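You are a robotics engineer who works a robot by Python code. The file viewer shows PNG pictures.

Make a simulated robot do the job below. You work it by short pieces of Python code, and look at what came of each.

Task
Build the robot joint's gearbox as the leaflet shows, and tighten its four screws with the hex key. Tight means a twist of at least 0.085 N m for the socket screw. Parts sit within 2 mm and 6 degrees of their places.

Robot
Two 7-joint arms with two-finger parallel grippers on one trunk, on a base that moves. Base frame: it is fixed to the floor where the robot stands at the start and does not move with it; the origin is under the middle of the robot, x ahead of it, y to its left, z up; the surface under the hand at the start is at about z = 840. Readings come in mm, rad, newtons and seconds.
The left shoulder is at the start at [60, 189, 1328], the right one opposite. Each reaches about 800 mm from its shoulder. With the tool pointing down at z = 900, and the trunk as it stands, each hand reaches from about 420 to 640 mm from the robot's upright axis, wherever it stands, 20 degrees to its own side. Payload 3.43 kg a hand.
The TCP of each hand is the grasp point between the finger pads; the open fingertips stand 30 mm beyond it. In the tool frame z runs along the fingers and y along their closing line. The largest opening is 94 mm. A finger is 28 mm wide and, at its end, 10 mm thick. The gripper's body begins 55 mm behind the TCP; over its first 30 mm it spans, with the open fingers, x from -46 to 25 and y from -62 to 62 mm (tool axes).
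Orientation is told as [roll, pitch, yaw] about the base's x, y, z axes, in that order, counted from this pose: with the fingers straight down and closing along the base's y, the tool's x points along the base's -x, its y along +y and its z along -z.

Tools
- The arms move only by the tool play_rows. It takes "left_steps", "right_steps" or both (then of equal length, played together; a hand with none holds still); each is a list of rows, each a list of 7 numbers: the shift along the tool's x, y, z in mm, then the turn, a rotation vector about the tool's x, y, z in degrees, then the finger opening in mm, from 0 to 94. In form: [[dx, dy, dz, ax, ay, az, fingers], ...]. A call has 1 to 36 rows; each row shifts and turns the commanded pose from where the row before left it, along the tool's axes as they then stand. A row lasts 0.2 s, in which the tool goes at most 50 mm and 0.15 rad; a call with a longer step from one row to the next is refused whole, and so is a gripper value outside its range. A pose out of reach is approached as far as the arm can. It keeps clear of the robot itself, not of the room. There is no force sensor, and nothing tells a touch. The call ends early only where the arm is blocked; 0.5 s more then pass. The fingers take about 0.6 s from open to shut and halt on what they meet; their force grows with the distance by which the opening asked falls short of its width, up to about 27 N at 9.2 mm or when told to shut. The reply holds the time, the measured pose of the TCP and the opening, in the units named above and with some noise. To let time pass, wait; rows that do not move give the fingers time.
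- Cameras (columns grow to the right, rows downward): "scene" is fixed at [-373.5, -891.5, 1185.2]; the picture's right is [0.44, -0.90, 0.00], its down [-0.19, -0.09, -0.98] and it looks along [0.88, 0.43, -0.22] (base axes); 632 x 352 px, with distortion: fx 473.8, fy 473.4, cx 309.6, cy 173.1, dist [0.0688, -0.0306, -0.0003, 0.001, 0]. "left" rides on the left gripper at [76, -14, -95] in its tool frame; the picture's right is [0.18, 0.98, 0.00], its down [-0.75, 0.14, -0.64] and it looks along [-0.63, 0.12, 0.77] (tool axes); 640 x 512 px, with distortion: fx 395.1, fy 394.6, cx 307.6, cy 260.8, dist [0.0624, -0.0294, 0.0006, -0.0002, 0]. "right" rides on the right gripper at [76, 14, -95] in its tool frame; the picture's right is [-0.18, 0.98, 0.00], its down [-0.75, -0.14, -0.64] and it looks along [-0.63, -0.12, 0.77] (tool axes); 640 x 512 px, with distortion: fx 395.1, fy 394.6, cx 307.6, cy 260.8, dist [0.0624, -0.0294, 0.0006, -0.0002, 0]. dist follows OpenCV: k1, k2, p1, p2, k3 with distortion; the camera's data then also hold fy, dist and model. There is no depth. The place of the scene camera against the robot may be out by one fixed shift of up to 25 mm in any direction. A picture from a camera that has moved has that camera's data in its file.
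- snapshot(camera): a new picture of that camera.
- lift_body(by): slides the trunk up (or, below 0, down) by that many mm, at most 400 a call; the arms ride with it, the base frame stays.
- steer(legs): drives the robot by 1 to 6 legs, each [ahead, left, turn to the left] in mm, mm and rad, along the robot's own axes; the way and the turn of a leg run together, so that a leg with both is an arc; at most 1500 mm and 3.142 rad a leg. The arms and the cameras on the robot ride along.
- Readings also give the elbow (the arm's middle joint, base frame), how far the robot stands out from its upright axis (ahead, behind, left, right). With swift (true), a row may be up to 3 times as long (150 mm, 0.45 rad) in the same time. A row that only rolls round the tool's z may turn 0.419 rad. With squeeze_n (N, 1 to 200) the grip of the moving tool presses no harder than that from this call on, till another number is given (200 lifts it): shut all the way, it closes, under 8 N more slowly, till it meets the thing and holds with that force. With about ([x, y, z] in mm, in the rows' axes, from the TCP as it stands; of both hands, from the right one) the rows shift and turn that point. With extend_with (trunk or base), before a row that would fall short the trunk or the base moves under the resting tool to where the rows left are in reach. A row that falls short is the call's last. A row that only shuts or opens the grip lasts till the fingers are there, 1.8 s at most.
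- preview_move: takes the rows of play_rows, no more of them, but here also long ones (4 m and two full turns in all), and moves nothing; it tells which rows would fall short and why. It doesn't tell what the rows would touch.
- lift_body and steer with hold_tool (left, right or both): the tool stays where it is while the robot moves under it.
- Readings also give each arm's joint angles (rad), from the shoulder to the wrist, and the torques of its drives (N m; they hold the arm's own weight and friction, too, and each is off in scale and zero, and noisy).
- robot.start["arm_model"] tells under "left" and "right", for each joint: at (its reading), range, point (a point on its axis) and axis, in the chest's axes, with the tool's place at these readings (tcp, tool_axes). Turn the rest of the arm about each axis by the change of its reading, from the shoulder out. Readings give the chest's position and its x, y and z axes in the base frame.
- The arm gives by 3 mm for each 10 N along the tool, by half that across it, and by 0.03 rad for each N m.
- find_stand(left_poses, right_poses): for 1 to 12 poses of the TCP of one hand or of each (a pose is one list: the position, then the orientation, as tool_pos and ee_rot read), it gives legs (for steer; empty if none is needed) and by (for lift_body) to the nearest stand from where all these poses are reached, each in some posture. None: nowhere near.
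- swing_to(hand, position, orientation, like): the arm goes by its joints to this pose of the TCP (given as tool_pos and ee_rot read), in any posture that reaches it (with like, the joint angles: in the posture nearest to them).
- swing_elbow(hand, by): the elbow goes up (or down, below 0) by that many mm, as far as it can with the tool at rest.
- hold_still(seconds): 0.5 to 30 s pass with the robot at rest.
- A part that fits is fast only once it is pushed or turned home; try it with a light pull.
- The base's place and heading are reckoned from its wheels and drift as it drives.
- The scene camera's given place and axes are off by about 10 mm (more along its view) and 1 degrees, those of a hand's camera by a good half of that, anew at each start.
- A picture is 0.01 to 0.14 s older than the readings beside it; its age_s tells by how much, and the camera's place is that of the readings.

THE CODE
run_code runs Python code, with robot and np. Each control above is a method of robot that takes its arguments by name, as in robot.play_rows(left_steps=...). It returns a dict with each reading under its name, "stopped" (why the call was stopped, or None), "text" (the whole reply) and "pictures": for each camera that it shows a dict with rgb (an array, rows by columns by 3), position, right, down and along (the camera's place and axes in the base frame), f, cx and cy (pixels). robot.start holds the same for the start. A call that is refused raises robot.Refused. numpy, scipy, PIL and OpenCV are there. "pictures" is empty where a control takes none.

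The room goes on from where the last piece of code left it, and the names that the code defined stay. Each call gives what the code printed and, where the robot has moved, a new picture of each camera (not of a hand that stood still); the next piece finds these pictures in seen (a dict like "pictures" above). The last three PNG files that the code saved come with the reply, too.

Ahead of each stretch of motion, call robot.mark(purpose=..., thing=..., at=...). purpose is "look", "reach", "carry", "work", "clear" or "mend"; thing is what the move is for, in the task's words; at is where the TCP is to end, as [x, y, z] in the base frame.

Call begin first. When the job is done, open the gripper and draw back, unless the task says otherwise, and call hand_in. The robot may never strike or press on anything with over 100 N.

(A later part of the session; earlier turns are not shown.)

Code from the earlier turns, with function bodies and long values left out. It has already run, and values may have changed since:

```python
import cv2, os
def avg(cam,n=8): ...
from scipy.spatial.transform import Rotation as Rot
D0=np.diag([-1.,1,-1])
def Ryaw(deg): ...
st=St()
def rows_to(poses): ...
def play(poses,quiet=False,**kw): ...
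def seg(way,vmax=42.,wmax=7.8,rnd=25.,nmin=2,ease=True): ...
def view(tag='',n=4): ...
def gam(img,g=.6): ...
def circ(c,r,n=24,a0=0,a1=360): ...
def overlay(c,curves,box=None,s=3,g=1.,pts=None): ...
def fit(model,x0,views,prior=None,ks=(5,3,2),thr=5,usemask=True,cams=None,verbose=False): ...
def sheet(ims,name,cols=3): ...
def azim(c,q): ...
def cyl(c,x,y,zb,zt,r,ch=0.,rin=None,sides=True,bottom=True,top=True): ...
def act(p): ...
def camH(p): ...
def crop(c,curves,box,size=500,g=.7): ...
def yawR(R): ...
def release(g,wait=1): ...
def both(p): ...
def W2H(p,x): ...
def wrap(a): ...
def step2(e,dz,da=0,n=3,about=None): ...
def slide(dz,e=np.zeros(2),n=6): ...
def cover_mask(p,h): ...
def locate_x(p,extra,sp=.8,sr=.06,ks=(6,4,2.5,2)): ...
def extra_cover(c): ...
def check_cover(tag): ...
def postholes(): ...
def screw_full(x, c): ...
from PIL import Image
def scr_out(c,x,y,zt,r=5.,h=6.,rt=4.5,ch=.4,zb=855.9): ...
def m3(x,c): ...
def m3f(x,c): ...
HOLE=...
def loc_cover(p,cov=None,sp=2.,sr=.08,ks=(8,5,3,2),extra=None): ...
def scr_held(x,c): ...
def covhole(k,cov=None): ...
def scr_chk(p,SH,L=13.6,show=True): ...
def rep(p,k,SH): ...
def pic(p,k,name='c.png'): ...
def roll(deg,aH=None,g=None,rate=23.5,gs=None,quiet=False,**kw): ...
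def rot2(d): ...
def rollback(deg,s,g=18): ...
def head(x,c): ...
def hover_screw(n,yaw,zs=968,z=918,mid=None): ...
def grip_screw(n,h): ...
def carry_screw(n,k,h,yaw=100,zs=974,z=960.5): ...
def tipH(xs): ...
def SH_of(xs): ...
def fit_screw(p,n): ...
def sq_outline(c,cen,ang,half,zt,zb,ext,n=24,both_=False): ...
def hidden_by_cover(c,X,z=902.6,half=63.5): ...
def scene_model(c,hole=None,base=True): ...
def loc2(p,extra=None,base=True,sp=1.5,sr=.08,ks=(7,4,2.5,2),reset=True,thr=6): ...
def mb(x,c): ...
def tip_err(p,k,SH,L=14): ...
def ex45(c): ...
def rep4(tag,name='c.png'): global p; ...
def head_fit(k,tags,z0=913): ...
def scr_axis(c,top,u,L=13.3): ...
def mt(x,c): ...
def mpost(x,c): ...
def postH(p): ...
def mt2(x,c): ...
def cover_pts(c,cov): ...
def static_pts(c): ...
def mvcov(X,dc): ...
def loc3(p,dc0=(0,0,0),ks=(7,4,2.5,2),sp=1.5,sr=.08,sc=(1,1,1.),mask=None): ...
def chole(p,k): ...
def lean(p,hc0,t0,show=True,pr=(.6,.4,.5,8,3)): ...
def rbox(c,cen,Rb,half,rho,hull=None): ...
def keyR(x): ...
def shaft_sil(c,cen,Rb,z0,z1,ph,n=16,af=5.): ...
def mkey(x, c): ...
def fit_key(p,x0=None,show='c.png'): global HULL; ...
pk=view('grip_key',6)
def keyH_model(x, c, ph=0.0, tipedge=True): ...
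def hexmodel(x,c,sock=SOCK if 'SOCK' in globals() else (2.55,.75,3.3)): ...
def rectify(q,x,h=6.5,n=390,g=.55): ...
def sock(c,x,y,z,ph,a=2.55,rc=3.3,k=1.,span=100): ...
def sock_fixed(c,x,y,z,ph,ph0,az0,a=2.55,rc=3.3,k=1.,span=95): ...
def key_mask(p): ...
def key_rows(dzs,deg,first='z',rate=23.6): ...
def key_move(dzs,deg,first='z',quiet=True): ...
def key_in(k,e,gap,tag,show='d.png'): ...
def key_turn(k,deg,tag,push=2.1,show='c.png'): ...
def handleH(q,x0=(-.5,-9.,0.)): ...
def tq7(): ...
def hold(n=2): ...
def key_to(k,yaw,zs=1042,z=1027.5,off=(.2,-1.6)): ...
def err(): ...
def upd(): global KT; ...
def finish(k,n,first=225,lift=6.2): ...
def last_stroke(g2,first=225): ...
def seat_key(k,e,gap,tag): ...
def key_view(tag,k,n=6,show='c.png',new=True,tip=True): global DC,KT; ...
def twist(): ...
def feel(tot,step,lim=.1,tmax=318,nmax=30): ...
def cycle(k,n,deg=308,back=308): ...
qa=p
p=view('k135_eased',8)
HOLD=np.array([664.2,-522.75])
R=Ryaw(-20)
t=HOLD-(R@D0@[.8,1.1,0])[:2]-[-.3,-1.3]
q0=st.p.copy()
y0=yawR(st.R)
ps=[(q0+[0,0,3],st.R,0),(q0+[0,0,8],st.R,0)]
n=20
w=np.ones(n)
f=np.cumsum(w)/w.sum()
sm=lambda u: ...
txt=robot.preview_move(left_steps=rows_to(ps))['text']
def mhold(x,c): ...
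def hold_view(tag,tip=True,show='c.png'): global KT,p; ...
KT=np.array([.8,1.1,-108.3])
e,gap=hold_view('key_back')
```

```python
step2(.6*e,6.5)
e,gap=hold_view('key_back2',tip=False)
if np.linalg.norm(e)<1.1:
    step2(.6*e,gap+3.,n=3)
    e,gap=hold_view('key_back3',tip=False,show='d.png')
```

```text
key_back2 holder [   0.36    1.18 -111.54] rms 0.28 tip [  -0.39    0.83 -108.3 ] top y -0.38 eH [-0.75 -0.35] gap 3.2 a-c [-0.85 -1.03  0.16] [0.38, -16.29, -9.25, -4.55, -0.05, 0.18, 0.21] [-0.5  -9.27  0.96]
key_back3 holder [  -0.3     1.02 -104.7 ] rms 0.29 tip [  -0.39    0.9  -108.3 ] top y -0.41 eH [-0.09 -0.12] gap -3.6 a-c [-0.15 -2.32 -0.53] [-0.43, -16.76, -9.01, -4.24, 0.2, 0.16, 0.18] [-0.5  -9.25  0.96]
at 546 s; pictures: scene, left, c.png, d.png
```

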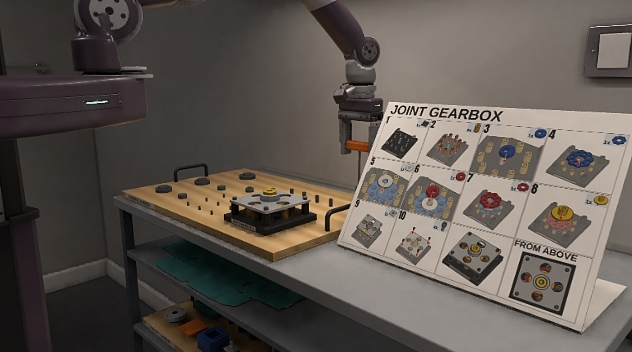

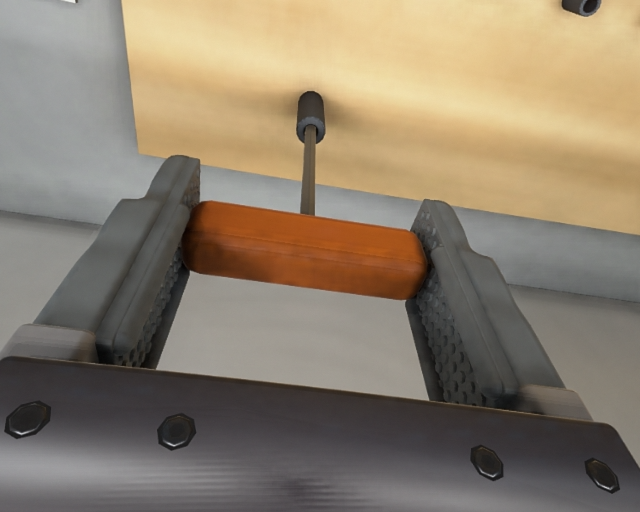

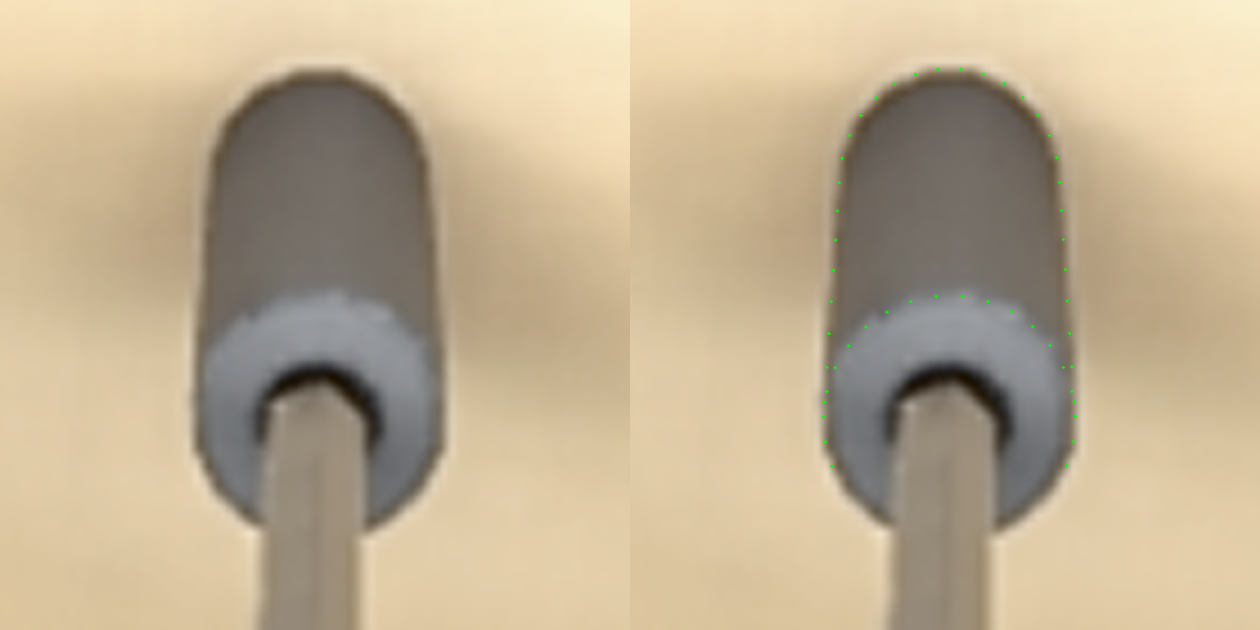

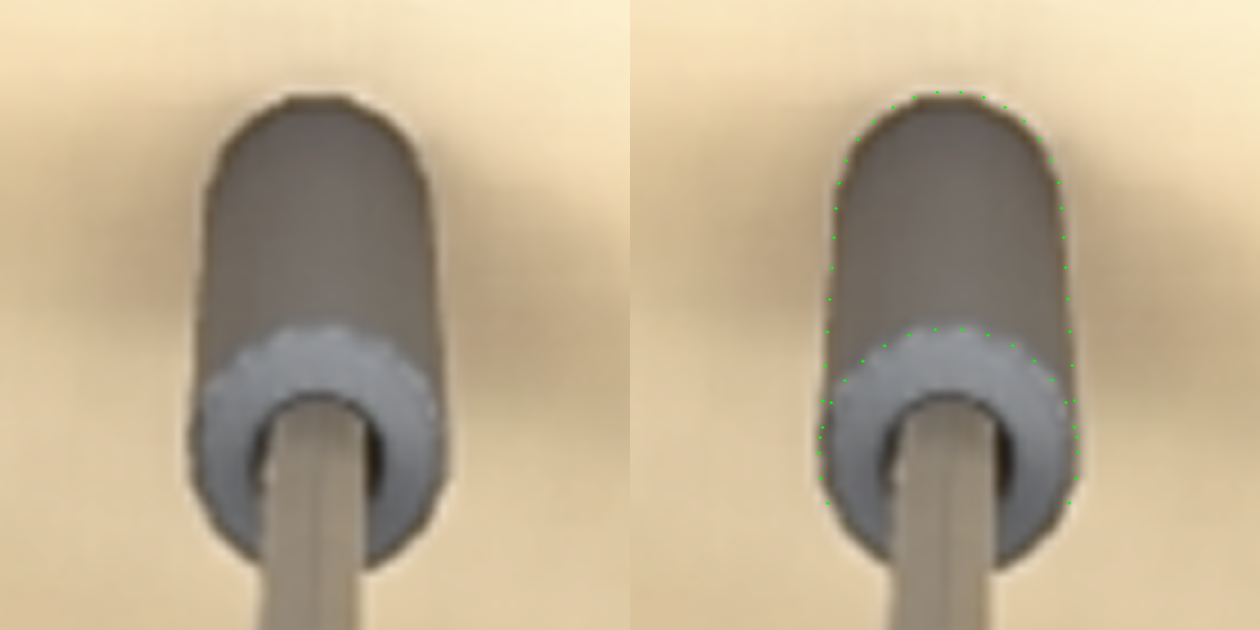

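```python
z=act(p)[0][2]; print(z)
slide(z-964.9,-(st.R@D0@[0,.3,0])[:2],7)
p=view('key_down',6); p['d']=np.r_[both(p),0,0,0]
print(act(p)[0],st.p,st.r['left_joint torques'],handleH(p),pk['r']['left_joint torques'],act(pk)[0])
```

```text
1000.2354824031094
[ 664.86 -524.29  964.76] [ 664.1  -521.72  965.43] [-0.83, -16.93, -8.83, -3.85, 0.32, 0.0, 0.23] [-0.5  -9.22  0.95] [0.87, -16.29, -8.43, -3.49, -0.1, 0.38, 0.15] [ 662.87 -521.98  964.64]
at 547 s; pictures: scene, left
```

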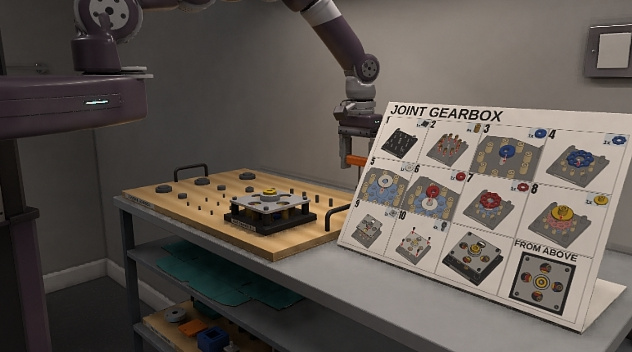

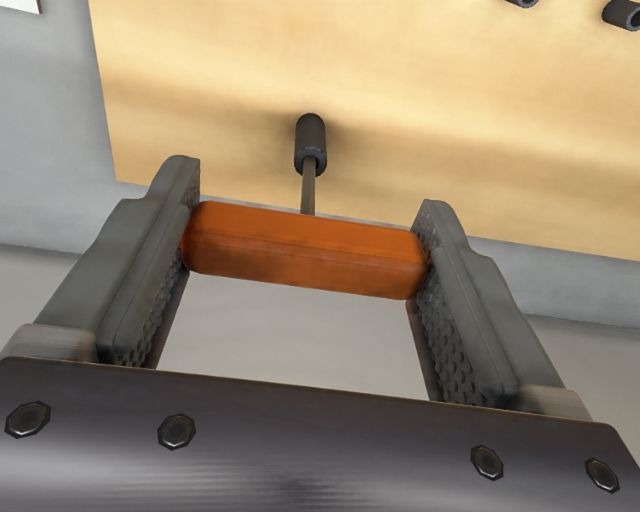

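```python
fin=np.array([415.,-388,1075]); robot.mark(purpose='clear',thing='hex key',at=[float(v) for v in fin])
release(91)
q0=st.p.copy()
ps=seg([(np.r_[q0[:2],1016],st.R,91),(np.r_[q0[:2]*.6+fin[:2]*.4,1055],st.R,91),(fin,st.R,91)],vmax=34,rnd=12)
txt=robot.preview_move(left_steps=rows_to(ps))['text']; print(txt); assert txt.startswith('every row')
play(ps)
p=view('final',10); loc3(p,(.5,-.3,.1)); print(act(p)[0],p['dc'],p['rms'],p['n'])
for k in HOLE:
    x=fit(head,[*HOLE[k],908.8],[p],prior=[.2,.2,3],ks=(3,2,1.5),thr=3); print(k,x,fit.sd[2].round(2),'%.2f'%fit.rms)
Image.fromarray(p['rgb']).resize((1280,1024),Image.BICUBIC).save('full.png')
s=avg('scene',12); Image.fromarray(cv2.resize(gam(s['rgb'],.7)[135:265,200:400],(1400,910),interpolation=cv2.INTER_CUBIC)).save('s.png')
```

```text
every row is in reach
t 551.6 cmd [ 415. -388. 1075.] [  0.   0. -20.] meas [416.6, -388.0, 1073.9] [  0.34  -0.06 -20.05] w 91.0  
[ 413.77 -389.4  1075.84] [-0.15 -0.97 -0.3 ] 0.3719520913725928 (240, 276)
135 [ 518.35 -373.5   908.11] 0.31 0.33
225 [ 420.67 -337.31  907.54] 0.55 0.24
315 [ 384.41 -435.5   907.15] 0.64 0.22
45 [ 482.2  -471.42  907.8 ] 0.33 0.28
at 552 s; pictures: scene, left, full.png, s.png
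```

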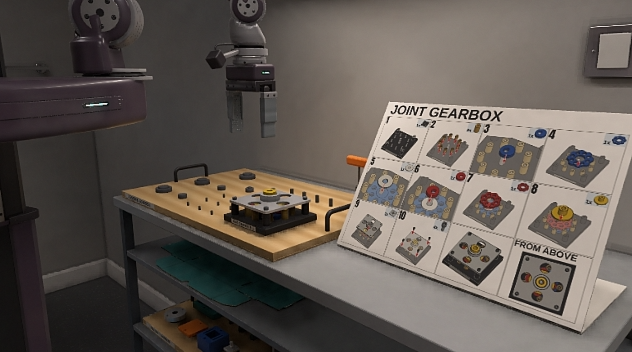

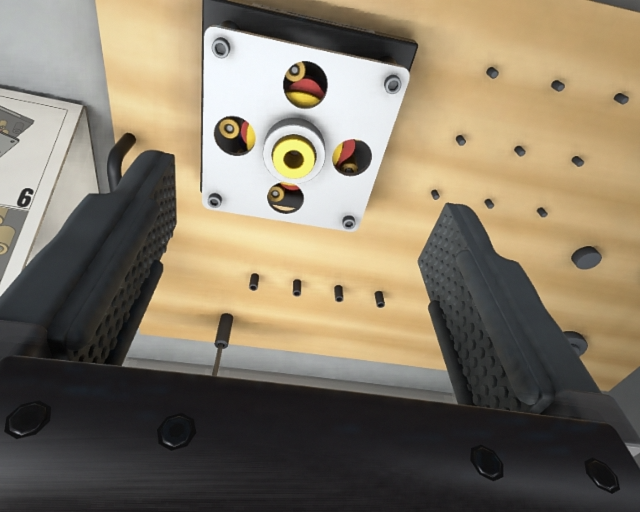

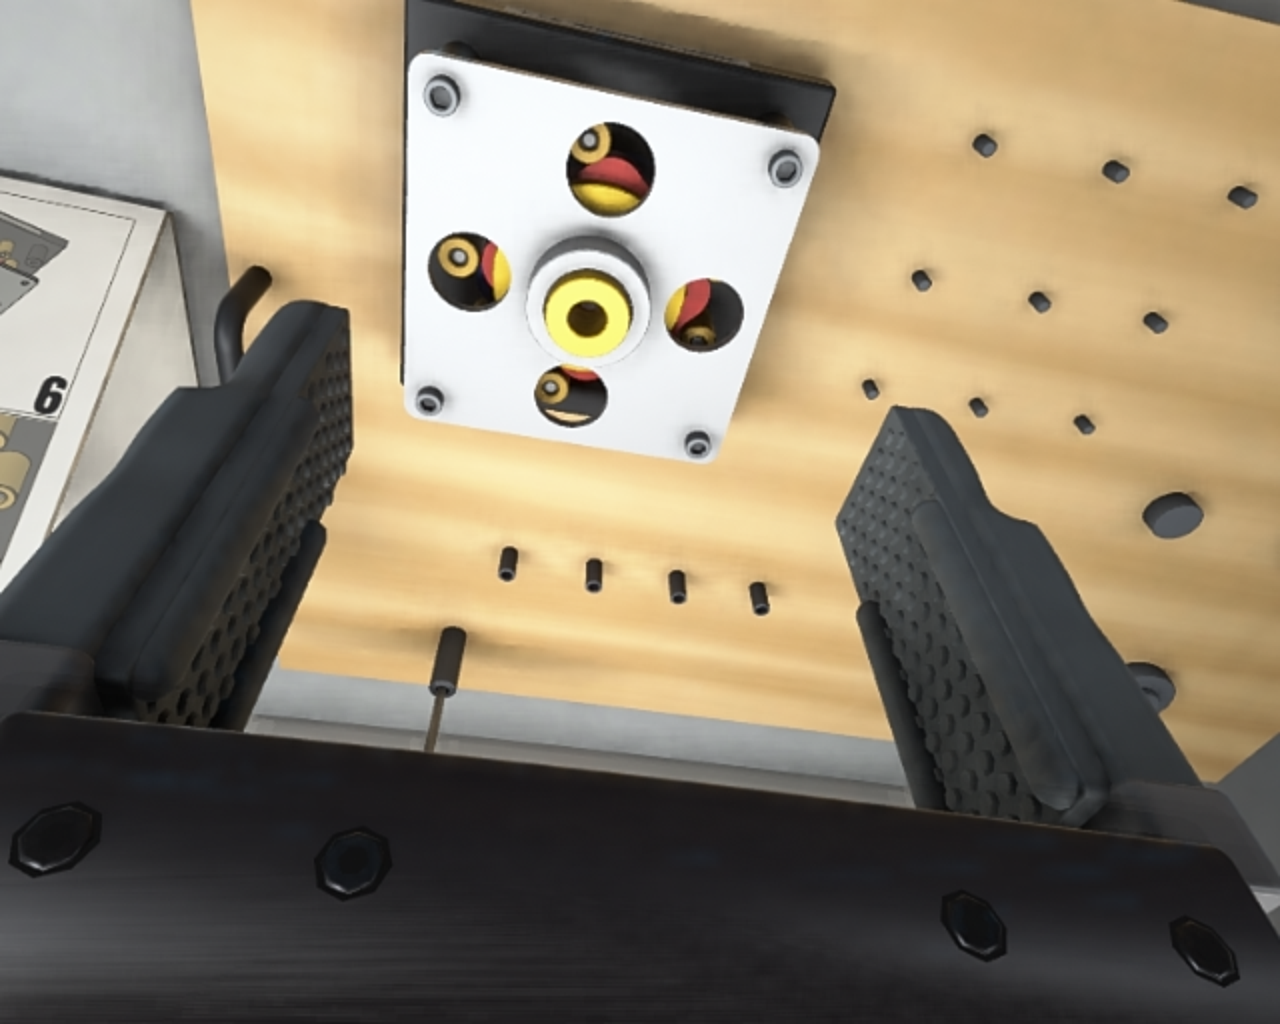

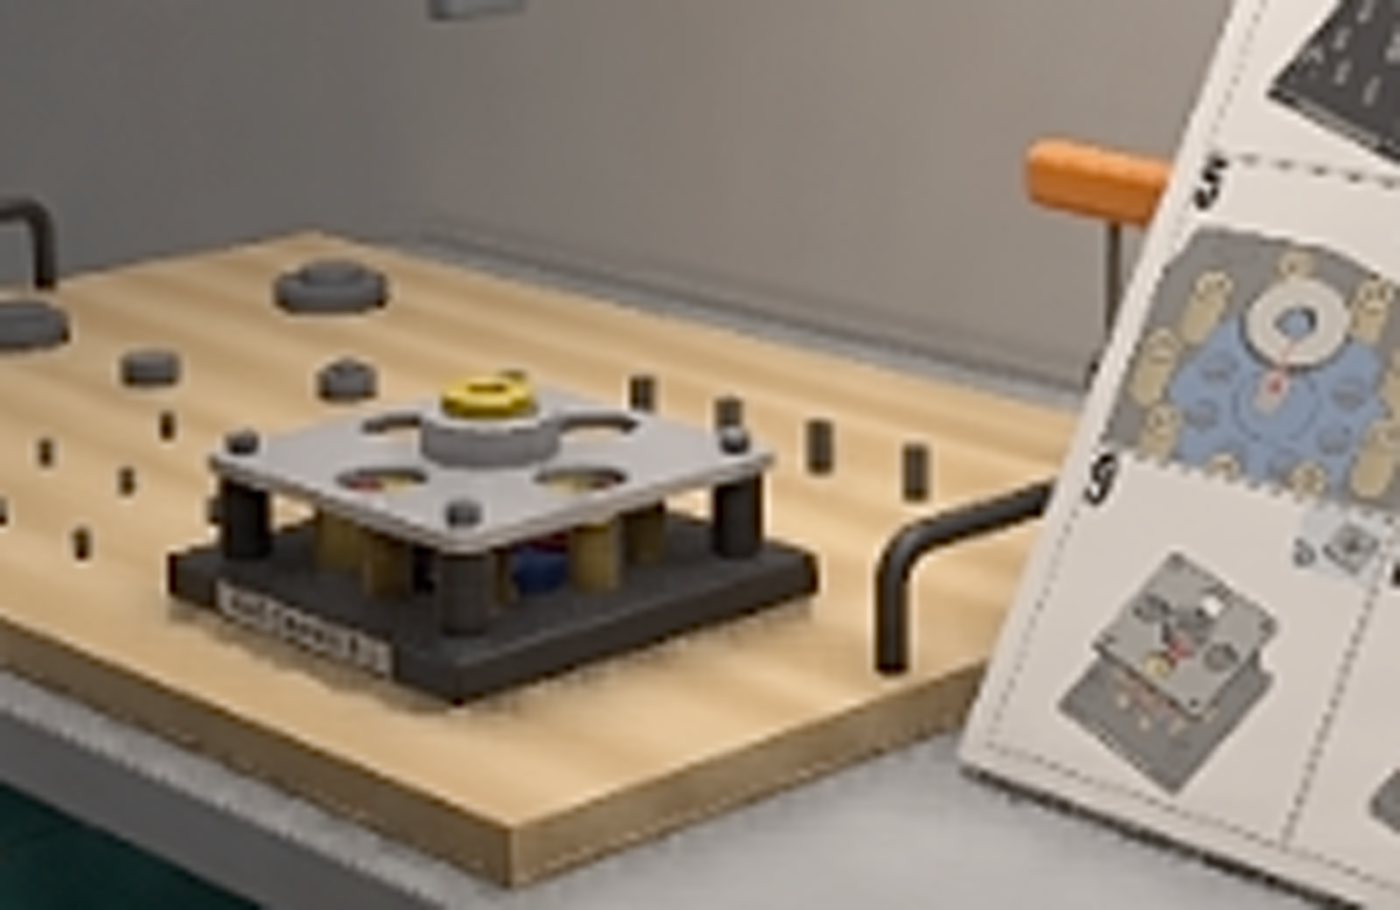

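Request:
hand_in()

```text
Handed in.
```

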